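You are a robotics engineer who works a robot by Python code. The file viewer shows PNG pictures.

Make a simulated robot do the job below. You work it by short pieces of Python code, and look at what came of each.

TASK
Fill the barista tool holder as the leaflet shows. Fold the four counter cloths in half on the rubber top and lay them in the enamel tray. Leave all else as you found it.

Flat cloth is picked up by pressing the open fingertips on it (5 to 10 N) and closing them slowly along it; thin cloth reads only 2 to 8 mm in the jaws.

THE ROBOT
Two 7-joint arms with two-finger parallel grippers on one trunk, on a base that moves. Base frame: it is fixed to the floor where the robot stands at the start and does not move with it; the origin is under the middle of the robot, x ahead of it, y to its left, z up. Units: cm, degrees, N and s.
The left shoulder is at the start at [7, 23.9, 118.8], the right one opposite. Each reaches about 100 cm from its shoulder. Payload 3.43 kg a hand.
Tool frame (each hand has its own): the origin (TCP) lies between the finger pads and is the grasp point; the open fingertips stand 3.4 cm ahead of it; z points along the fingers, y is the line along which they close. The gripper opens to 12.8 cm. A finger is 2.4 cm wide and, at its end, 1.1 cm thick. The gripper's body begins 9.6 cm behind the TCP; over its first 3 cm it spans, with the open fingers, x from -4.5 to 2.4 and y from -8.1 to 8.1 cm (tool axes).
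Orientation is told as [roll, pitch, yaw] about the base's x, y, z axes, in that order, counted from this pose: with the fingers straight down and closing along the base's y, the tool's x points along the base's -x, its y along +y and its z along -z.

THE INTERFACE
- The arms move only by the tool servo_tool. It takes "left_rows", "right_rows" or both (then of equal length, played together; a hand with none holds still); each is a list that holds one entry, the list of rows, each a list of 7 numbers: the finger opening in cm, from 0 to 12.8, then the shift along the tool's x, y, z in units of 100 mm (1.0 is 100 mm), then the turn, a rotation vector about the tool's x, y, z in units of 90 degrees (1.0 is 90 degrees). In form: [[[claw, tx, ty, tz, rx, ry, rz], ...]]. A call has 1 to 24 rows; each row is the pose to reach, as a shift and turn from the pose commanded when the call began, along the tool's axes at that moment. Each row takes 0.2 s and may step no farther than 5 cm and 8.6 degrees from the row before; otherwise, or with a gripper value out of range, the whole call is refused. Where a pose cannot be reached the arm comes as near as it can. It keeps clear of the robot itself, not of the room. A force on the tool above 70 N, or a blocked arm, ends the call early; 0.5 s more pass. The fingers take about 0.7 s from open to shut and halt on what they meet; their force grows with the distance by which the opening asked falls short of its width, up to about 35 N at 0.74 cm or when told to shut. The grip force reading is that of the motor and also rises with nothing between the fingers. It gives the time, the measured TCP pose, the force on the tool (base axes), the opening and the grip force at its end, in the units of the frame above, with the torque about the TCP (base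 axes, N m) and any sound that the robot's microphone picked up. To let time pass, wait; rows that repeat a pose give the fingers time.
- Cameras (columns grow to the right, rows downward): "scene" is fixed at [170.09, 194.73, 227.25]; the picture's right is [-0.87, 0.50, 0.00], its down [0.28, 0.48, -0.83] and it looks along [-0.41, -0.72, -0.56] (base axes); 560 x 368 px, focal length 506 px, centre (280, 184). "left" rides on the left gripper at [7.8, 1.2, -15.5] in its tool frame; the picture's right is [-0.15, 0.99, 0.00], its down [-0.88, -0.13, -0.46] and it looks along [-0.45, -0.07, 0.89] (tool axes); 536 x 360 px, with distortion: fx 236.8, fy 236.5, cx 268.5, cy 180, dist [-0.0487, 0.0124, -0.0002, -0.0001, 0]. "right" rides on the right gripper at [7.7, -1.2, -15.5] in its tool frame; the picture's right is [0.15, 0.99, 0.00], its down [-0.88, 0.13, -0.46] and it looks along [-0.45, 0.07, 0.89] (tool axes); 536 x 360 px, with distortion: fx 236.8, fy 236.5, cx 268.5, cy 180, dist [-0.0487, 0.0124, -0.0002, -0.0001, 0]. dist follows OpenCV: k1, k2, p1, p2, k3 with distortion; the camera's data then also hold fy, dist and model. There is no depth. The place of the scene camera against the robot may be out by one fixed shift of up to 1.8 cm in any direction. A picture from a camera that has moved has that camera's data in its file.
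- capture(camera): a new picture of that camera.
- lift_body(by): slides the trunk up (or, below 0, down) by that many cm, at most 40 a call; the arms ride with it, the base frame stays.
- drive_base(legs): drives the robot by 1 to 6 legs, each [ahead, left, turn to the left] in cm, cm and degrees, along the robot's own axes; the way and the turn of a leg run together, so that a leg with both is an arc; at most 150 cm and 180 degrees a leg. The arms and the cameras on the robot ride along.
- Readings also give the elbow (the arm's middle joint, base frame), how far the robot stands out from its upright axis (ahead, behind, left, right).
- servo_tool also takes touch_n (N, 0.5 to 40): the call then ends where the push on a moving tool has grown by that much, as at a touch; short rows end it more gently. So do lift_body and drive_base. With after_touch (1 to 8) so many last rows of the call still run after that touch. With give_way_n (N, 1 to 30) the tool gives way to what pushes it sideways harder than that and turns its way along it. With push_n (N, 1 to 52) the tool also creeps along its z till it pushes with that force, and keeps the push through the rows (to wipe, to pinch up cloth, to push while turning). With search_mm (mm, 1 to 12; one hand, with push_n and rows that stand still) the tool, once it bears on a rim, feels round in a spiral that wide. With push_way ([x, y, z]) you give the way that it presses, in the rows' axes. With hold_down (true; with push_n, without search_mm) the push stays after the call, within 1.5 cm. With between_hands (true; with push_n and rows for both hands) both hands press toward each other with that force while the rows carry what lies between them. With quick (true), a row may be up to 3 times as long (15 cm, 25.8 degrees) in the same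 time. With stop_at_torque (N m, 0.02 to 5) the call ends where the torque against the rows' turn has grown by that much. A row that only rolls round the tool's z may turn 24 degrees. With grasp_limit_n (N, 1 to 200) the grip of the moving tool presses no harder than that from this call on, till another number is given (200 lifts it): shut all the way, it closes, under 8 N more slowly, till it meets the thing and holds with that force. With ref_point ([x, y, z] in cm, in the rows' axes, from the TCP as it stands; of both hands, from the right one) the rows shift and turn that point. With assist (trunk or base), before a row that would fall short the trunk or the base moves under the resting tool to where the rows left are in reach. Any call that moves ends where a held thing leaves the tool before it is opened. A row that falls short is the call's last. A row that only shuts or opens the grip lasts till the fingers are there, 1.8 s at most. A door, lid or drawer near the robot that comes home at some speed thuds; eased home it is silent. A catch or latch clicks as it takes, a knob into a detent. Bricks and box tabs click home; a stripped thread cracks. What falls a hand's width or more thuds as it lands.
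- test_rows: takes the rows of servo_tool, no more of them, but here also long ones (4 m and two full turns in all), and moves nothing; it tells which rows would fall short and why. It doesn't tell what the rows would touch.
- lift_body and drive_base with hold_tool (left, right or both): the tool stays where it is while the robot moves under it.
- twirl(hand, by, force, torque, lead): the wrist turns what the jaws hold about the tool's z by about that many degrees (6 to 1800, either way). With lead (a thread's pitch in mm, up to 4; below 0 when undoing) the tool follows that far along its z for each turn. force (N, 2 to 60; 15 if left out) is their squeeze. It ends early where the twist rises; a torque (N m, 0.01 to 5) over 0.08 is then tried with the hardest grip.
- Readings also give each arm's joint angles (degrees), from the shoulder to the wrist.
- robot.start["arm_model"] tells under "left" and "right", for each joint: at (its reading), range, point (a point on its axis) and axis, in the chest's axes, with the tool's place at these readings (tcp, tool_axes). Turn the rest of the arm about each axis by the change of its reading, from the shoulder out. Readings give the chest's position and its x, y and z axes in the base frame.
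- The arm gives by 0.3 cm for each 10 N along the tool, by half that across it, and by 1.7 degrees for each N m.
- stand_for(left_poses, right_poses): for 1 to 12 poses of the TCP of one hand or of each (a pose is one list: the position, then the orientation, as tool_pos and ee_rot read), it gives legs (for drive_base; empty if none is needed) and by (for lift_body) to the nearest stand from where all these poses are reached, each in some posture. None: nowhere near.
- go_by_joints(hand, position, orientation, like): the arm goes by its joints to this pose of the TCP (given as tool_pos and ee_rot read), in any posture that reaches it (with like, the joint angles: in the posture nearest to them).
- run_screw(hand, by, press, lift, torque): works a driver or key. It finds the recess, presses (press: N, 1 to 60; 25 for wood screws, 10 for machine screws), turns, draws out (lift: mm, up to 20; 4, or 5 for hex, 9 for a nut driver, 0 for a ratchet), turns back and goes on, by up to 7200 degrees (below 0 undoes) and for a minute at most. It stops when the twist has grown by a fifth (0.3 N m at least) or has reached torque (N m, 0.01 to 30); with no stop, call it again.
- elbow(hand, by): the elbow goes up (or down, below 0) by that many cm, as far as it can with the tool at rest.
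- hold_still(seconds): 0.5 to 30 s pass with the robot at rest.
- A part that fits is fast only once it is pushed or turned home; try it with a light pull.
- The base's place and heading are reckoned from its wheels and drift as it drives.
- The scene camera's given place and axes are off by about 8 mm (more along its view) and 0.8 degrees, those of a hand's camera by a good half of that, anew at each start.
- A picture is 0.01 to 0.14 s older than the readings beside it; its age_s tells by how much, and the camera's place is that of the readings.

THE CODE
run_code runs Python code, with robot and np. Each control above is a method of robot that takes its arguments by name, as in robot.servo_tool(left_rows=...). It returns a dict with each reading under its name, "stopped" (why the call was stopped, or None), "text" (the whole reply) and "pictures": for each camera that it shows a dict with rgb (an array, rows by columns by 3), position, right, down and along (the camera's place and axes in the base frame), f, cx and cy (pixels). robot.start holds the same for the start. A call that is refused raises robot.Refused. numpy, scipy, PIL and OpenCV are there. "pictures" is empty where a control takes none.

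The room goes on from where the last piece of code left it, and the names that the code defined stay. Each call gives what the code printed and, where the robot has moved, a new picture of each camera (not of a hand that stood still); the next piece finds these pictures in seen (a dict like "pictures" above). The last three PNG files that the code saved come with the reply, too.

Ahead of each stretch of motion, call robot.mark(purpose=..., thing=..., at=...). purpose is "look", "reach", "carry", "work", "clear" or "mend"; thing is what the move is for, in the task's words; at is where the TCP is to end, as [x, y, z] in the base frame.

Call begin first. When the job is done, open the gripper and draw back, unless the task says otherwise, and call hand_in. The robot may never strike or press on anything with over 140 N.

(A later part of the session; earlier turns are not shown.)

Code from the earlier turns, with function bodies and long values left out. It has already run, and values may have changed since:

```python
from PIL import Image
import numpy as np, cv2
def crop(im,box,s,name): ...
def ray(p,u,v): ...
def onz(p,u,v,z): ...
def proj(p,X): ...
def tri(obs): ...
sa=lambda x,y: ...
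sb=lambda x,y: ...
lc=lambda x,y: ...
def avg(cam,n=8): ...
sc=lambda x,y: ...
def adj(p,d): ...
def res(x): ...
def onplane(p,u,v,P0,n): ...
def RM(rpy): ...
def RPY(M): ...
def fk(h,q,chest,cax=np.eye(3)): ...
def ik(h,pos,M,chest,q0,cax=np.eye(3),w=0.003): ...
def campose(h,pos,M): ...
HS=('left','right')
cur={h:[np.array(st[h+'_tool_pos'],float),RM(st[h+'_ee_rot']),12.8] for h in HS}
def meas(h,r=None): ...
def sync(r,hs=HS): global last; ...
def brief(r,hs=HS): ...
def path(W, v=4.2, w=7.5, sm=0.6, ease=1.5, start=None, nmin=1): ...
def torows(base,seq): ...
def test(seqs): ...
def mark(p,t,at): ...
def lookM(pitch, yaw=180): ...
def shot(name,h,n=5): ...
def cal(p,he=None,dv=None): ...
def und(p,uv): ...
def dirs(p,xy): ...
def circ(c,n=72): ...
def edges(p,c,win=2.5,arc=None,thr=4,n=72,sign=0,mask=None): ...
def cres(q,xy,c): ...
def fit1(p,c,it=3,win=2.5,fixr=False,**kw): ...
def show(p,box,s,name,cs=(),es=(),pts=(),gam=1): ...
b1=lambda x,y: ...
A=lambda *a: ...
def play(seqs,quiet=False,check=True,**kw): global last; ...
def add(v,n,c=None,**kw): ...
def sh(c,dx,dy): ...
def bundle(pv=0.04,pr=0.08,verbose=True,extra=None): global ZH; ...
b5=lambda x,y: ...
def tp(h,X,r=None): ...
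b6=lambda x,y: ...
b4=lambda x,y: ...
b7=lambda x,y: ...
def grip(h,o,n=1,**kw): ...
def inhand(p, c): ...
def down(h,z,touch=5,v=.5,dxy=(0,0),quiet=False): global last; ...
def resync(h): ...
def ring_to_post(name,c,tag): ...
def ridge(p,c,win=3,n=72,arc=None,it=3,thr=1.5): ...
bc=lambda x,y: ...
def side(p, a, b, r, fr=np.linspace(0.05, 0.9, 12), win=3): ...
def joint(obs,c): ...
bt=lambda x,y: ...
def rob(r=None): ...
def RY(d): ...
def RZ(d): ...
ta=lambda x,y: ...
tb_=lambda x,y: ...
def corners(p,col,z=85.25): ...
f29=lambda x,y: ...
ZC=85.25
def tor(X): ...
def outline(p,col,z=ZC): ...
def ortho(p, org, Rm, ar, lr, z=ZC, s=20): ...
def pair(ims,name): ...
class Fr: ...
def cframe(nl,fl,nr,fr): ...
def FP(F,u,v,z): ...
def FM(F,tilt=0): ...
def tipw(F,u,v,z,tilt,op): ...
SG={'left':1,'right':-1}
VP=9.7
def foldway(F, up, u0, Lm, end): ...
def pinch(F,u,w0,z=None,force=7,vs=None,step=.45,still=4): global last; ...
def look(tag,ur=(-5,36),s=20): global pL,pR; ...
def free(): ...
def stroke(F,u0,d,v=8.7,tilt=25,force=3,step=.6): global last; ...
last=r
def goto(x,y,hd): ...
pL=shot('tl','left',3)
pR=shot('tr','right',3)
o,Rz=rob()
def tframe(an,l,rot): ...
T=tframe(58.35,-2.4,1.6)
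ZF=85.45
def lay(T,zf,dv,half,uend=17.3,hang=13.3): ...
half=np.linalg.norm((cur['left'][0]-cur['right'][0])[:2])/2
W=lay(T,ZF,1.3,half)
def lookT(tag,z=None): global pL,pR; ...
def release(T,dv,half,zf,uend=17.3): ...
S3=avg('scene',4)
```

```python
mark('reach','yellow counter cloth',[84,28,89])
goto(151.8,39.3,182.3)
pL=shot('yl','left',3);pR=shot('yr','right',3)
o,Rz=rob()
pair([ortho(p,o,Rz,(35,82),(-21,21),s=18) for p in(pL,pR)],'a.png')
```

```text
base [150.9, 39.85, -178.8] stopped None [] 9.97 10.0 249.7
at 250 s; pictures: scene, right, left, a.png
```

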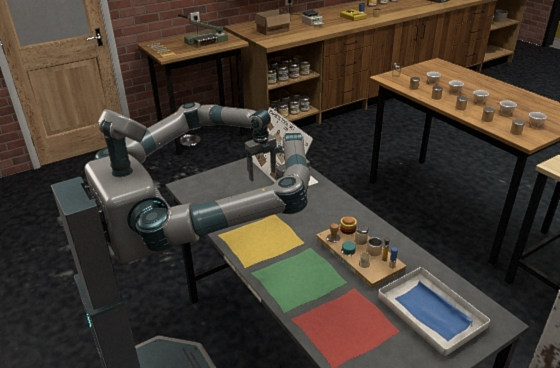

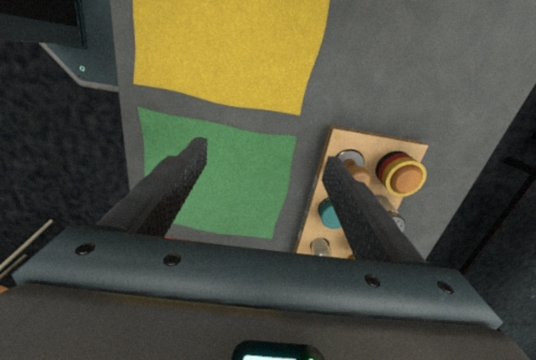

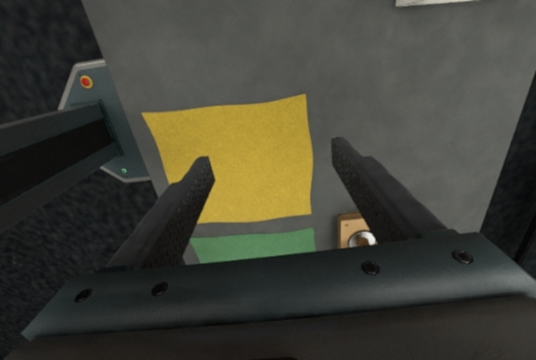

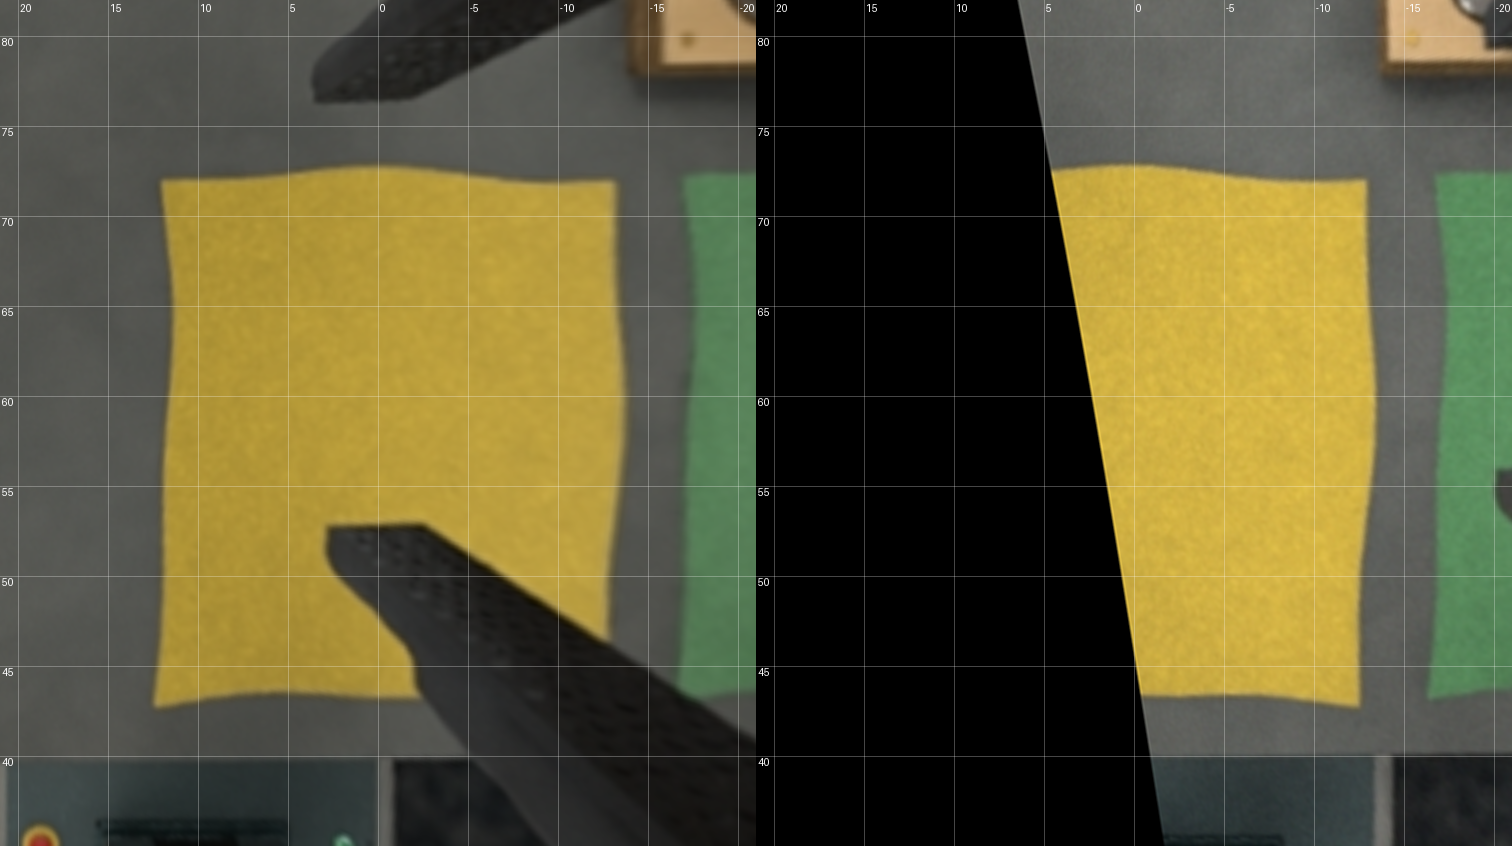

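```python
def rframe(nl,fl,nr,fr):
    o,Rz=rob();return cframe(*[o+Rz@A(a,l,0) for a,l in(nl,fl,nr,fr)])
def squeeze(w0,force=6.5):
    global last
    n=int(round((w0-1.1)/.5));ops=[w0]*4+list(np.linspace(w0,1.1,n+1)[1:])+[0,0]
    rows=[[float(a),0,0,0,0,0,0] for a in ops]
    z0={h:last[h+'_tool_pos'][2] for h in HS}
    r=robot.servo_tool(left_rows=[rows],right_rows=[rows],push_n=force);last=r
    for h in HS:cur[h][0]=cur[h][0].copy();cur[h][0][2]=r[h+'_tool_pos'][2]-.03*r[h+'_force'][2];cur[h][2]=0
    brief(r);return r
def foldway(F,up,end,tl=22):
    mid=(up+end)/2;hh=(up-end)/2*.95
    return {h:[tipw(F,up-1.2,SG[h]*VP,ZC+2.6,0,0),tipw(F,mid,SG[h]*VP,ZC+hh+1,8,0),tipw(F,end+1.2,SG[h]*VP,ZC+3.4,tl-2,0),tipw(F,end,SG[h]*VP,ZC+1.3,tl,0)] for h in HS}
def relway(F,end,tl=22):
    return {h:[tipw(F,end-.3,SG[h]*VP,ZC+1.6,tl,1.6),tipw(F,end-1.6,SG[h]*VP,ZC+2.5,tl-2,3.0),tipw(F,end-1.6,SG[h]*VP,ZC+5.5,tl-8,3.6)] for h in HS}
F=rframe((42.7,12.5),(72,12.1),(42.7,-12.6),(72,-13.0));print(F.L,F.W,F.yaw)
W0=3.8;up=F.L-.8-W0/2
W={h:[tipw(F,up-.5,SG[h]*VP,ZC+5,0,W0),tipw(F,up,SG[h]*VP,ZC+.3,0,W0)] for h in HS}
fw=foldway(F,up,1.4);rw=relway(F,1.4)
t=test(path({h:W[h]+fw[h]+rw[h] for h in HS},sm=0))
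assert 'fall short' not in t['text']
mark('reach','yellow counter cloth',W['left'][-1][0])
play(path(W,v=[4.2,2]))
look('y0')
```

```text
29.302730248220893 25.1 -179.19107317702833
TEST 18 every row is in reach
t 252.5 stopped: None
  left [81.67, 28.98, 88.94] [-0.1, -0.2, 90.6] F [0.4, 0.2, 0.1] T [-0.04, 0.08, 0.0] open 3.77 gf 0.0 q [76.5, 19.6, -90.9, 73.8, 79.2, -81.1, -35.4] el [104.3, 4.0, 118.6]
  right [81.43, 48.35, 88.91] [0.1, 0.0, 90.9] F [-0.1, 0.1, 0.7] T [-0.02, -0.02, 0.0] open 3.79 gf 0.0 q [83.1, 18.8, -103.1, 74.3, -92.6, 73.3, -33.0] el [102.0, 73.9, 122.6]
  > left joints allow a turn about the tool's z of: [130.0, -210.0]
  > right joints allow a turn about the tool's z of: [200.0, -130.0]
at 253 s; pictures: scene, right, left, a.png, b.png
```

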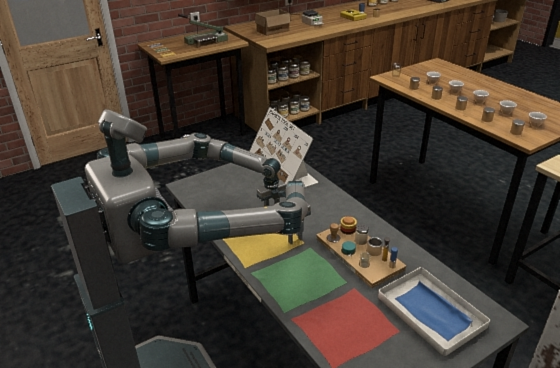

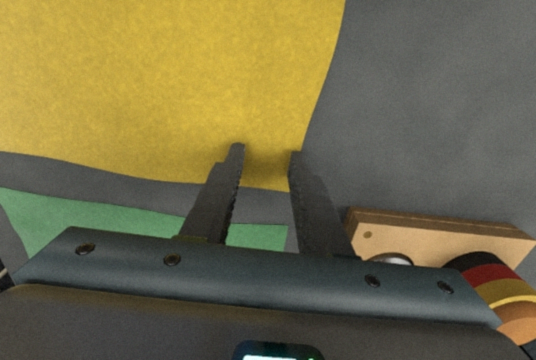

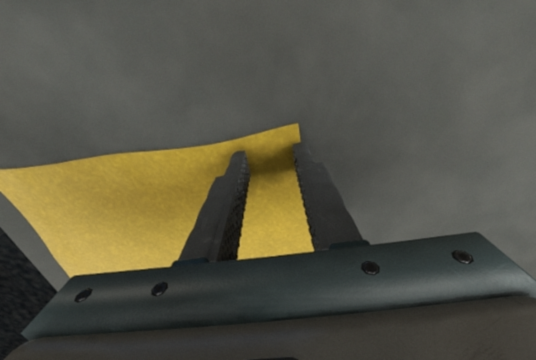

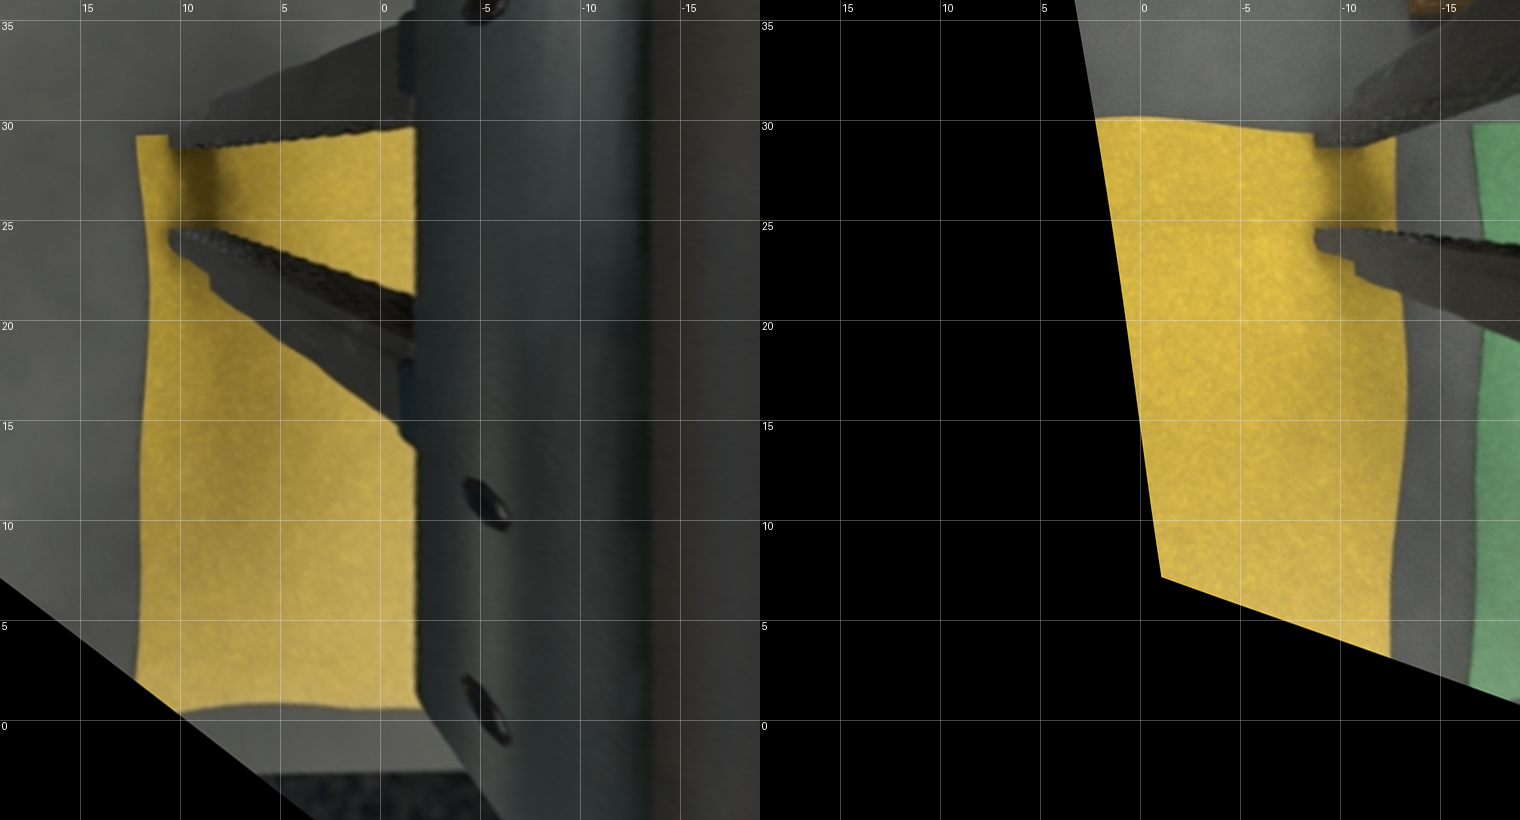

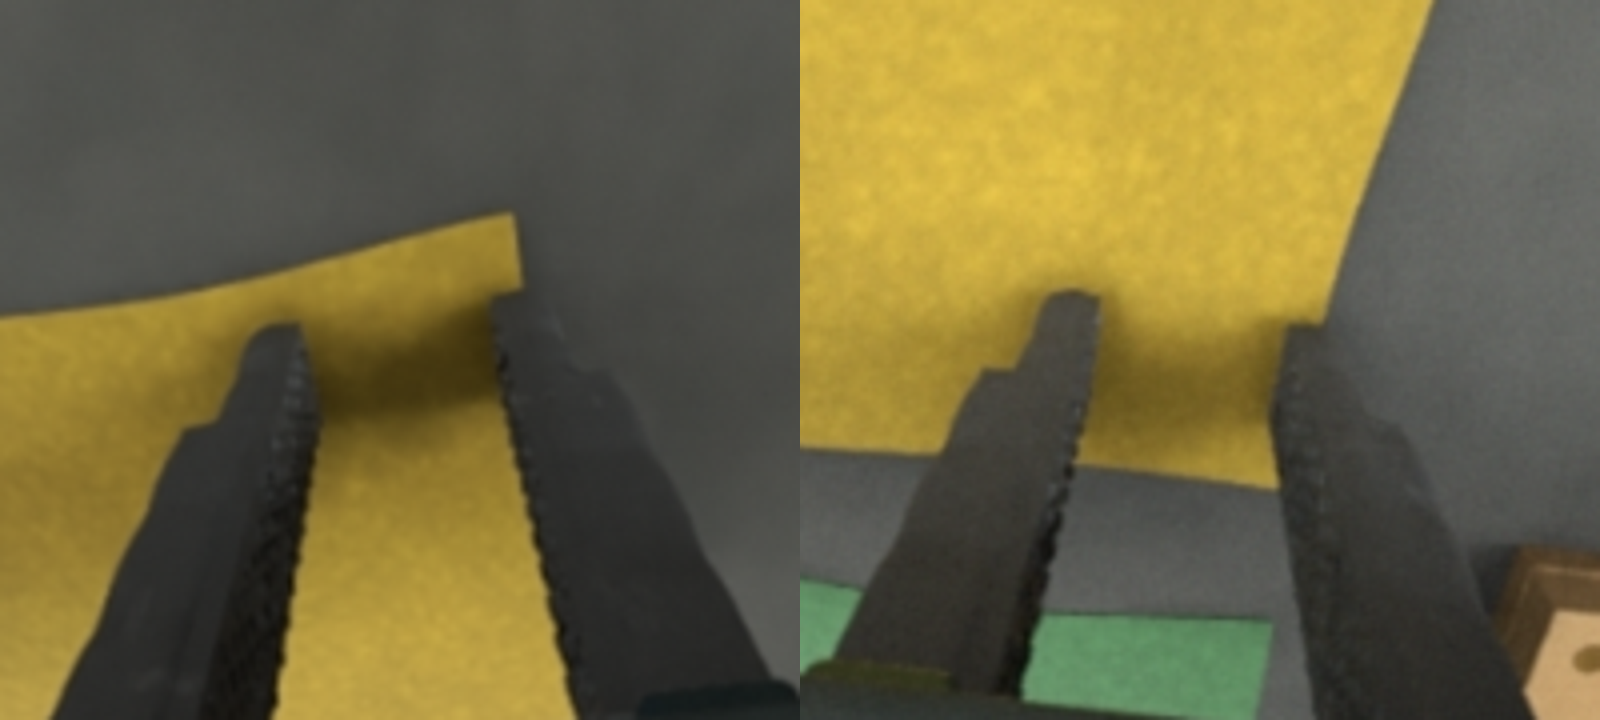

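```python
print(last['t'],last['left_tool_pos'],last['right_tool_pos'],last['left_opening'],last['right_opening'])
mark('work','yellow counter cloth',tipw(F,up,VP,ZC,0,0)[0])
r=squeeze(W0)
look('y1')
```

```text
252.5 [81.67, 28.98, 88.94] [81.43, 48.35, 88.91] 3.77 3.79
t 260.7 stopped: None
  left [81.7, 29.01, 88.57] [0.2, 0.0, 90.6] F [-0.3, 0.8, 5.7] T [-0.03, 0.1, 0.01] open 0.28 gf 7.6 q [76.1, 19.5, -90.8, 73.6, 78.5, -80.9, -35.5] el [104.4, 4.1, 118.3]
  right [81.32, 48.4, 88.59] [0.5, 0.0, 90.7] F [-1.2, 1.3, 7.0] T [-0.11, 0.09, 0.01] open 0.27 gf 7.3 q [82.7, 18.6, -103.1, 73.8, -93.1, 72.9, -32.9] el [102.0, 73.8, 122.3]
  > left joints allow a turn about the tool's z of: [130.0, -210.0]
  > right joints allow a turn about the tool's z of: [210.0, -130.0]
at 261 s; pictures: scene, right, left, a.png, b.png
```

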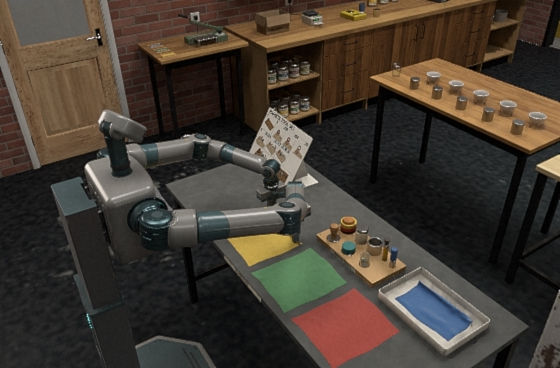

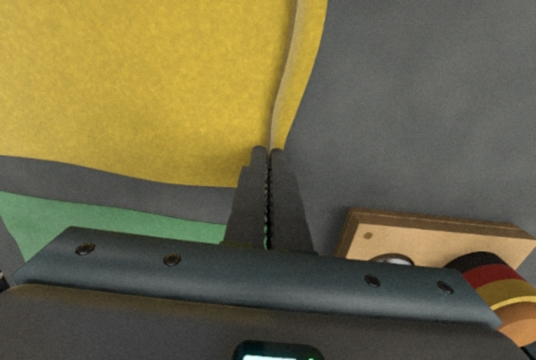

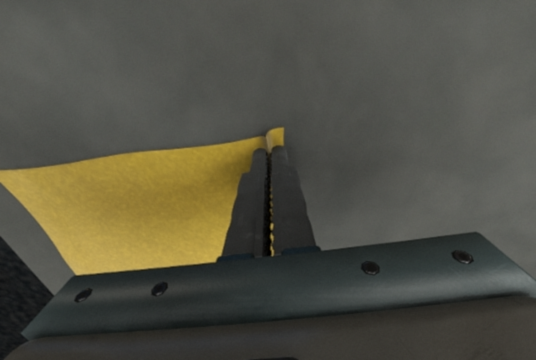

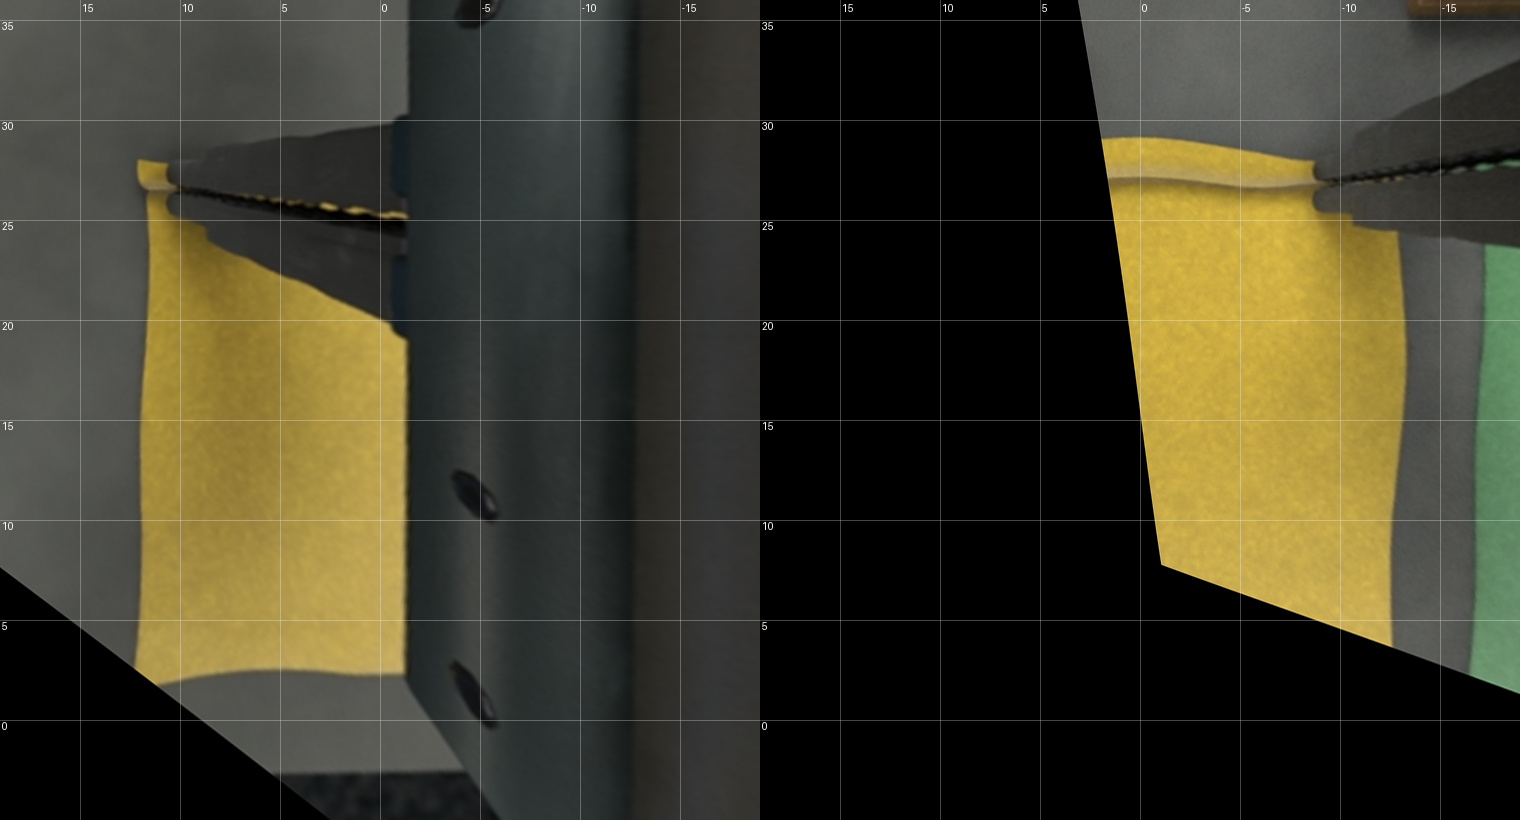

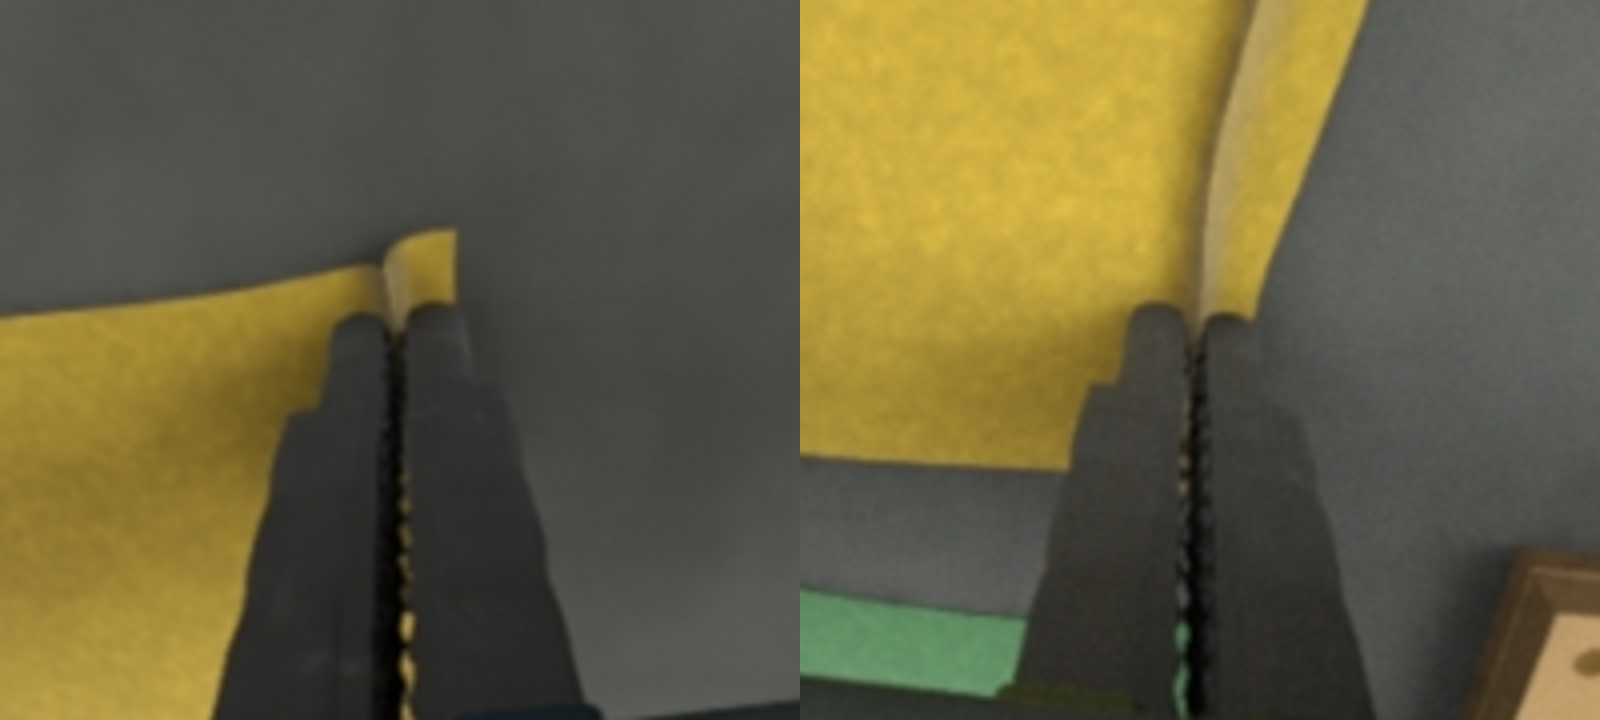

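```python
end=2.6
fw=foldway(F,up,end);rw=relway(F,end)
mark('work','yellow counter cloth',fw['left'][-1][0])
r=play(path(fw,v=2.2,w=5))
assert r['left_opening']>.1 and r['right_opening']>.1
mark('clear','yellow counter cloth',rw['left'][-1][0])
play(path(rw,v=[.35,1.0,2.0],ease=1))
look('y2',(-6,30))
```

```text
t 264.8 stopped: None
  left [107.06, 29.29, 89.53] [21.8, 0.0, 90.9] F [0.1, 0.8, -0.3] T [-0.08, 0.08, 0.04] open 0.27 gf 7.4 q [69.5, 30.3, -101.8, 136.7, 40.8, -95.2, 17.8] el [108.9, -3.5, 114.2]
  right [106.66, 48.73, 89.61] [21.8, 0.1, 90.7] F [0.6, -0.4, -0.2] T [0.02, 0.15, 0.01] open 0.27 gf 6.8 q [80.4, 26.2, -114.0, 136.3, -136.8, 87.5, 28.1] el [104.1, 79.4, 120.4]
  > left joints allow a turn about the tool's z of: [230.0, -180.0]
  > right joints allow a turn about the tool's z of: [180.0, -230.0]
t 266.6 stopped: None
  left [108.2, 29.31, 93.91] [14.1, -0.1, 90.8] F [0.5, 0.3, -0.7] T [-0.07, 0.14, 0.0] open 3.47 gf 0.1 q [73.9, 30.8, -95.4, 137.8, 56.9, -95.2, 16.3] el [107.9, -3.8, 117.4]
  right [107.85, 48.75, 94.01] [14.1, 0.1, 90.7] F [0.5, 0.1, -0.3] T [0.01, 0.12, 0.0] open 3.47 gf 0.2 q [85.3, 27.8, -108.0, 137.5, -121.2, 85.2, 24.3] el [103.9, 80.4, 124.1]
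  > left joints allow a turn about the tool's z of: [220.0, -170.0]
  > right joints allow a turn about the tool's z of: [170.0, -220.0]
at 267 s; pictures: scene, right, left, a.png, b.png
```

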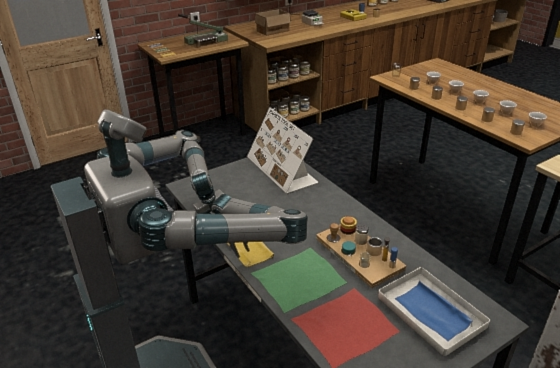

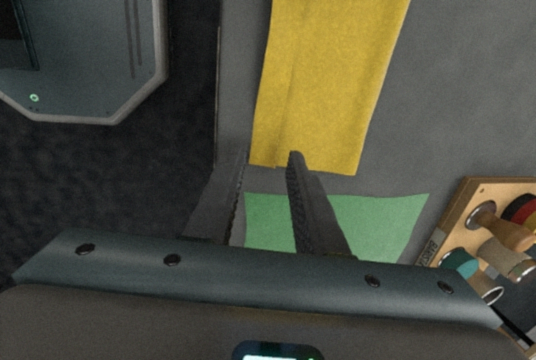

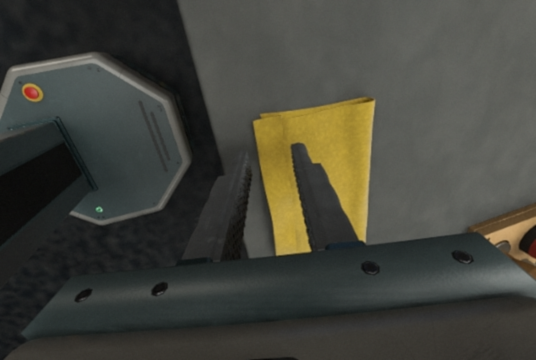

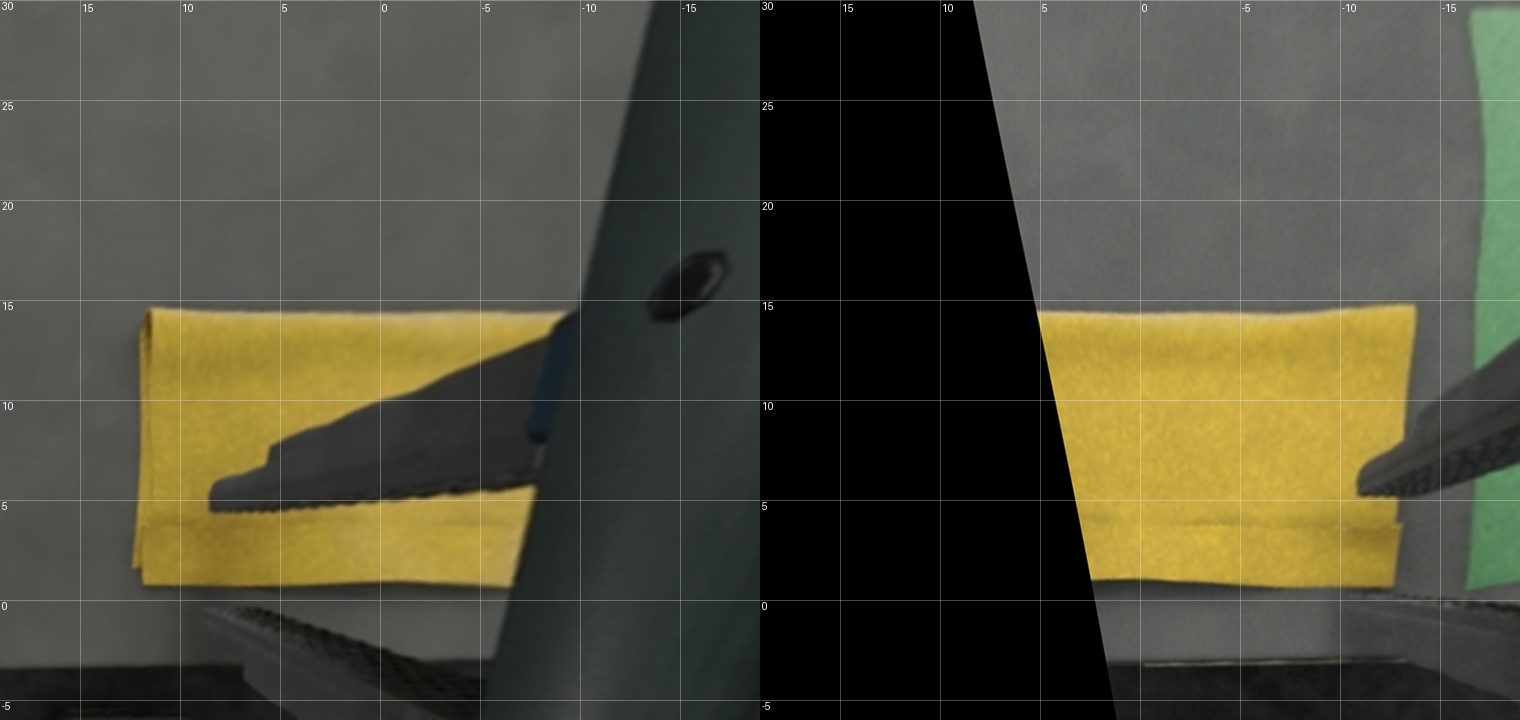

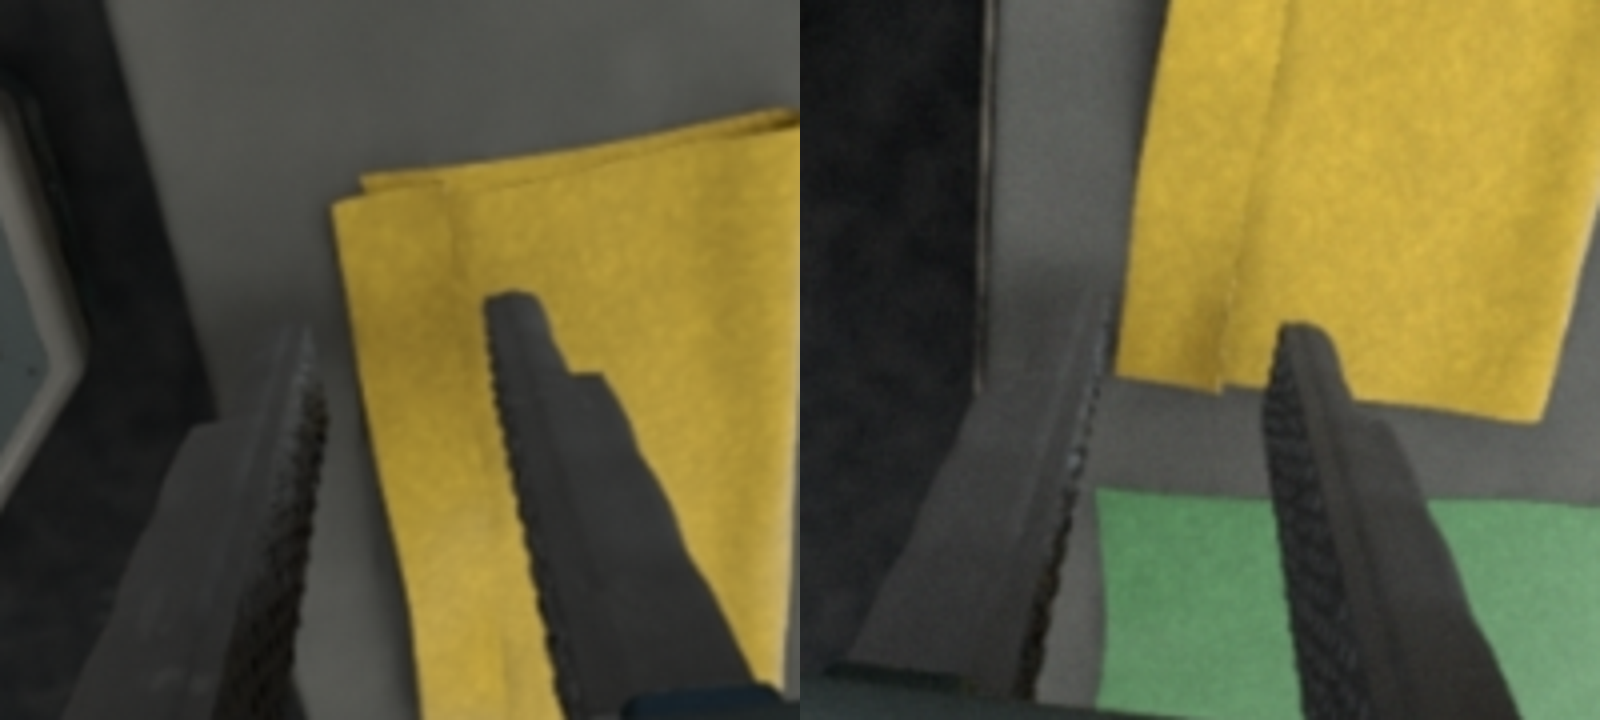

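```python
free()
W0=3.6;u2=11.8;dv=-.8
W={h:[tipw(F,u2-2,dv+SG[h]*VP,ZC+4.5,3,W0),tipw(F,u2,dv+SG[h]*VP,ZC+2.6,0,W0),tipw(F,u2,dv+SG[h]*VP,ZC+.9,0,W0)] for h in HS}
mark('reach','yellow counter cloth',W['left'][-1][0])
play(path(W,v=[2.8,2,1.5]))
look('y3',(-6,30))
```

```text
t 268.7 stopped: None
  left [96.5, 29.96, 89.46] [-0.1, 0.3, 90.7] F [0.5, 0.1, 0.2] T [-0.01, 0.11, 0.01] open 3.47 gf 0.0 q [74.3, 28.0, -92.7, 106.1, 73.7, -84.6, -11.3] el [106.9, -1.9, 117.6]
  right [96.28, 49.26, 89.63] [0.2, -0.2, 91.1] F [0.2, 0.3, 3.2] T [-0.21, 0.13, 0.02] open 3.47 gf 0.2 q [84.3, 28.2, -106.2, 107.4, -101.3, 73.7, -8.3] el [104.1, 80.7, 123.5]
  > left joints allow a turn about the tool's z of: [160.0, -200.0]
  > right joints allow a turn about the tool's z of: [180.0, -160.0]
at 269 s; pictures: scene, right, left, a.png, b.png
```

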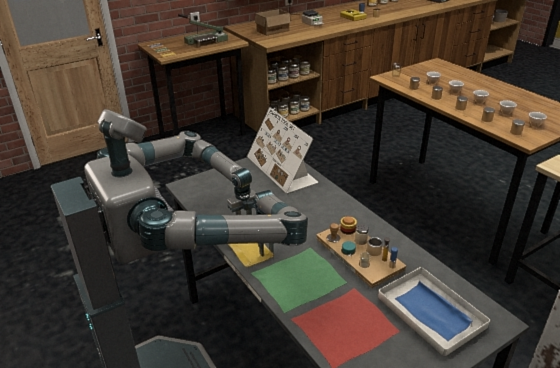

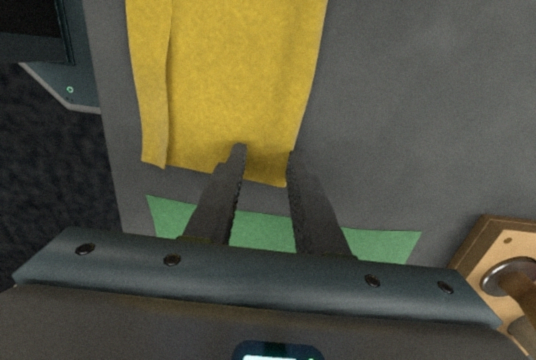

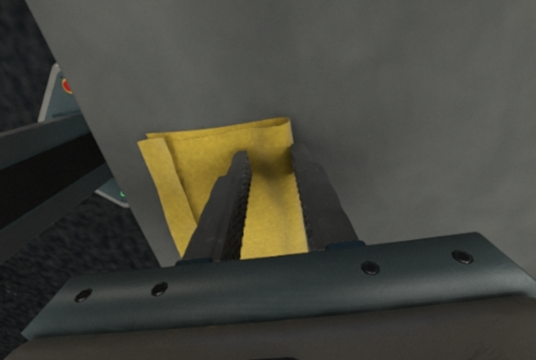

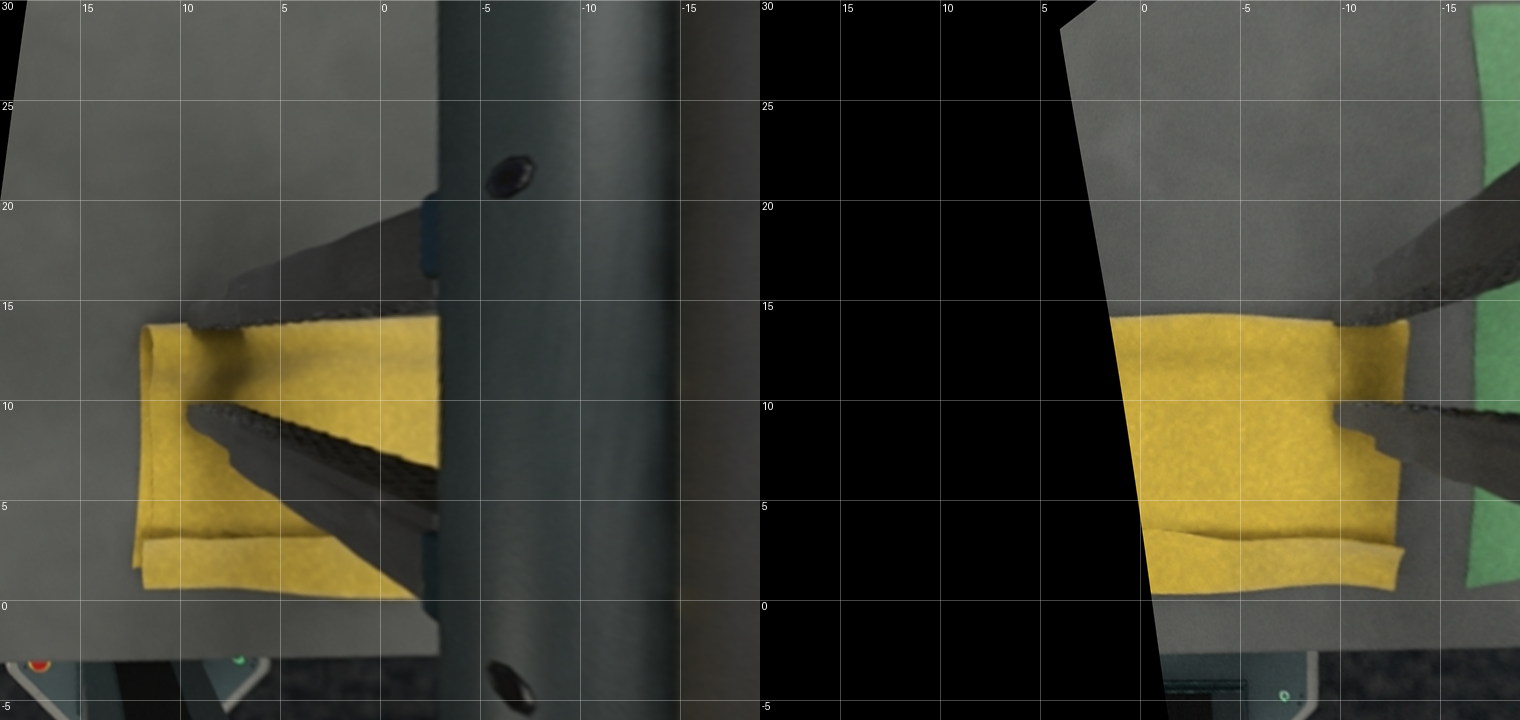

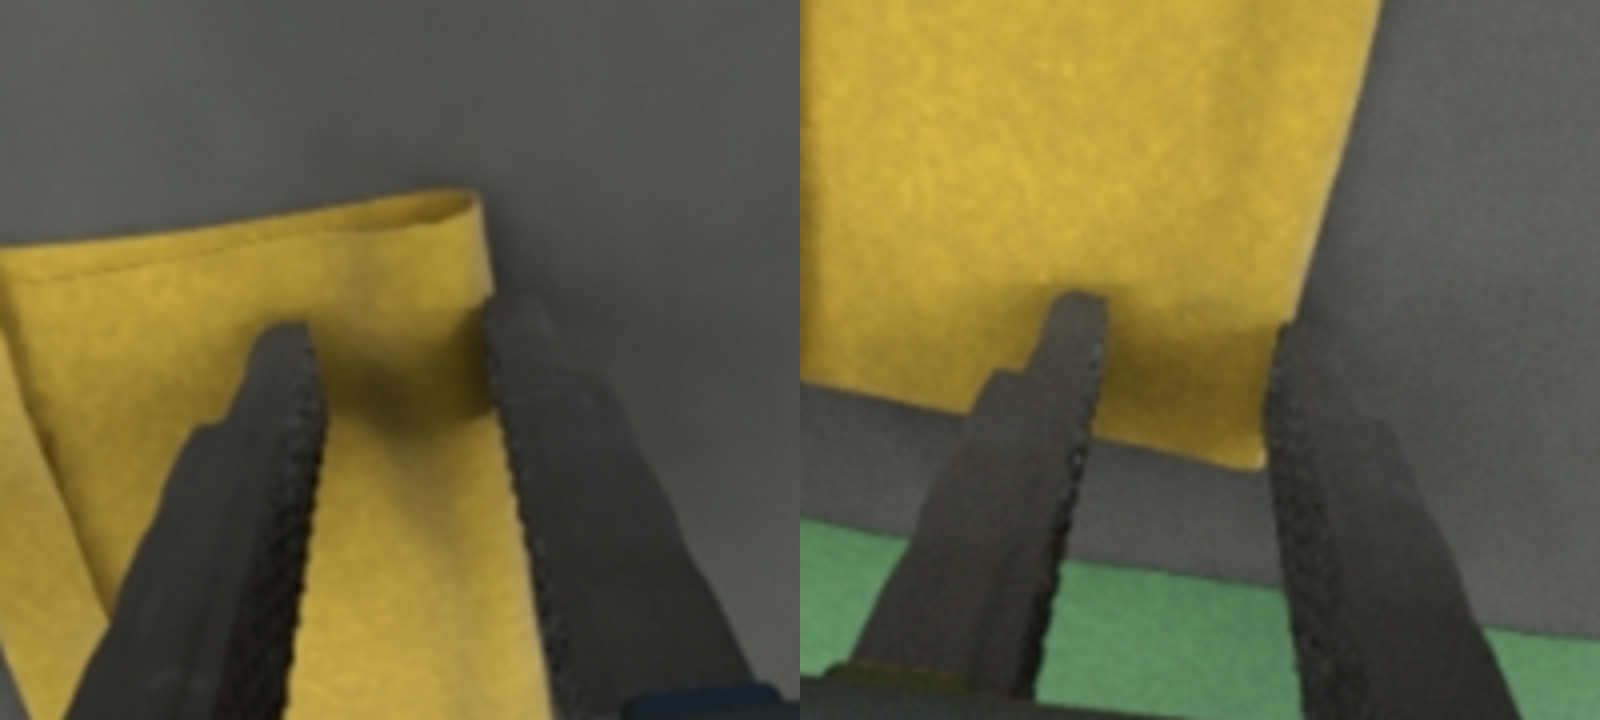

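```python
u2=11.52
play(path({h:[tipw(F,u2,dv+SG[h]*VP,ZC+.35,0,W0)] for h in HS},v=1,ease=0),quiet=True,check=False)
r=squeeze(W0)
look('y4',(-6,30))
```

```text
t 276.8 stopped: None
  left [96.78, 30.01, 88.64] [0.0, 0.1, 90.6] F [-0.6, 0.2, 6.4] T [-0.06, 0.07, -0.01] open 0.27 gf 9.8 q [73.5, 28.1, -92.9, 106.1, 72.7, -84.0, -11.2] el [107.1, -2.0, 117.0]
  right [96.45, 49.37, 88.68] [0.1, 0.1, 90.8] F [-0.2, 0.5, 6.3] T [-0.07, 0.14, -0.02] open 0.29 gf 6.9 q [83.3, 28.4, -106.4, 107.1, -102.1, 73.1, -8.2] el [104.2, 80.8, 122.9]
  > left joints allow a turn about the tool's z of: [160.0, -200.0]
  > right joints allow a turn about the tool's z of: [200.0, -160.0]
at 277 s; pictures: scene, right, left, a.png, b.png
```

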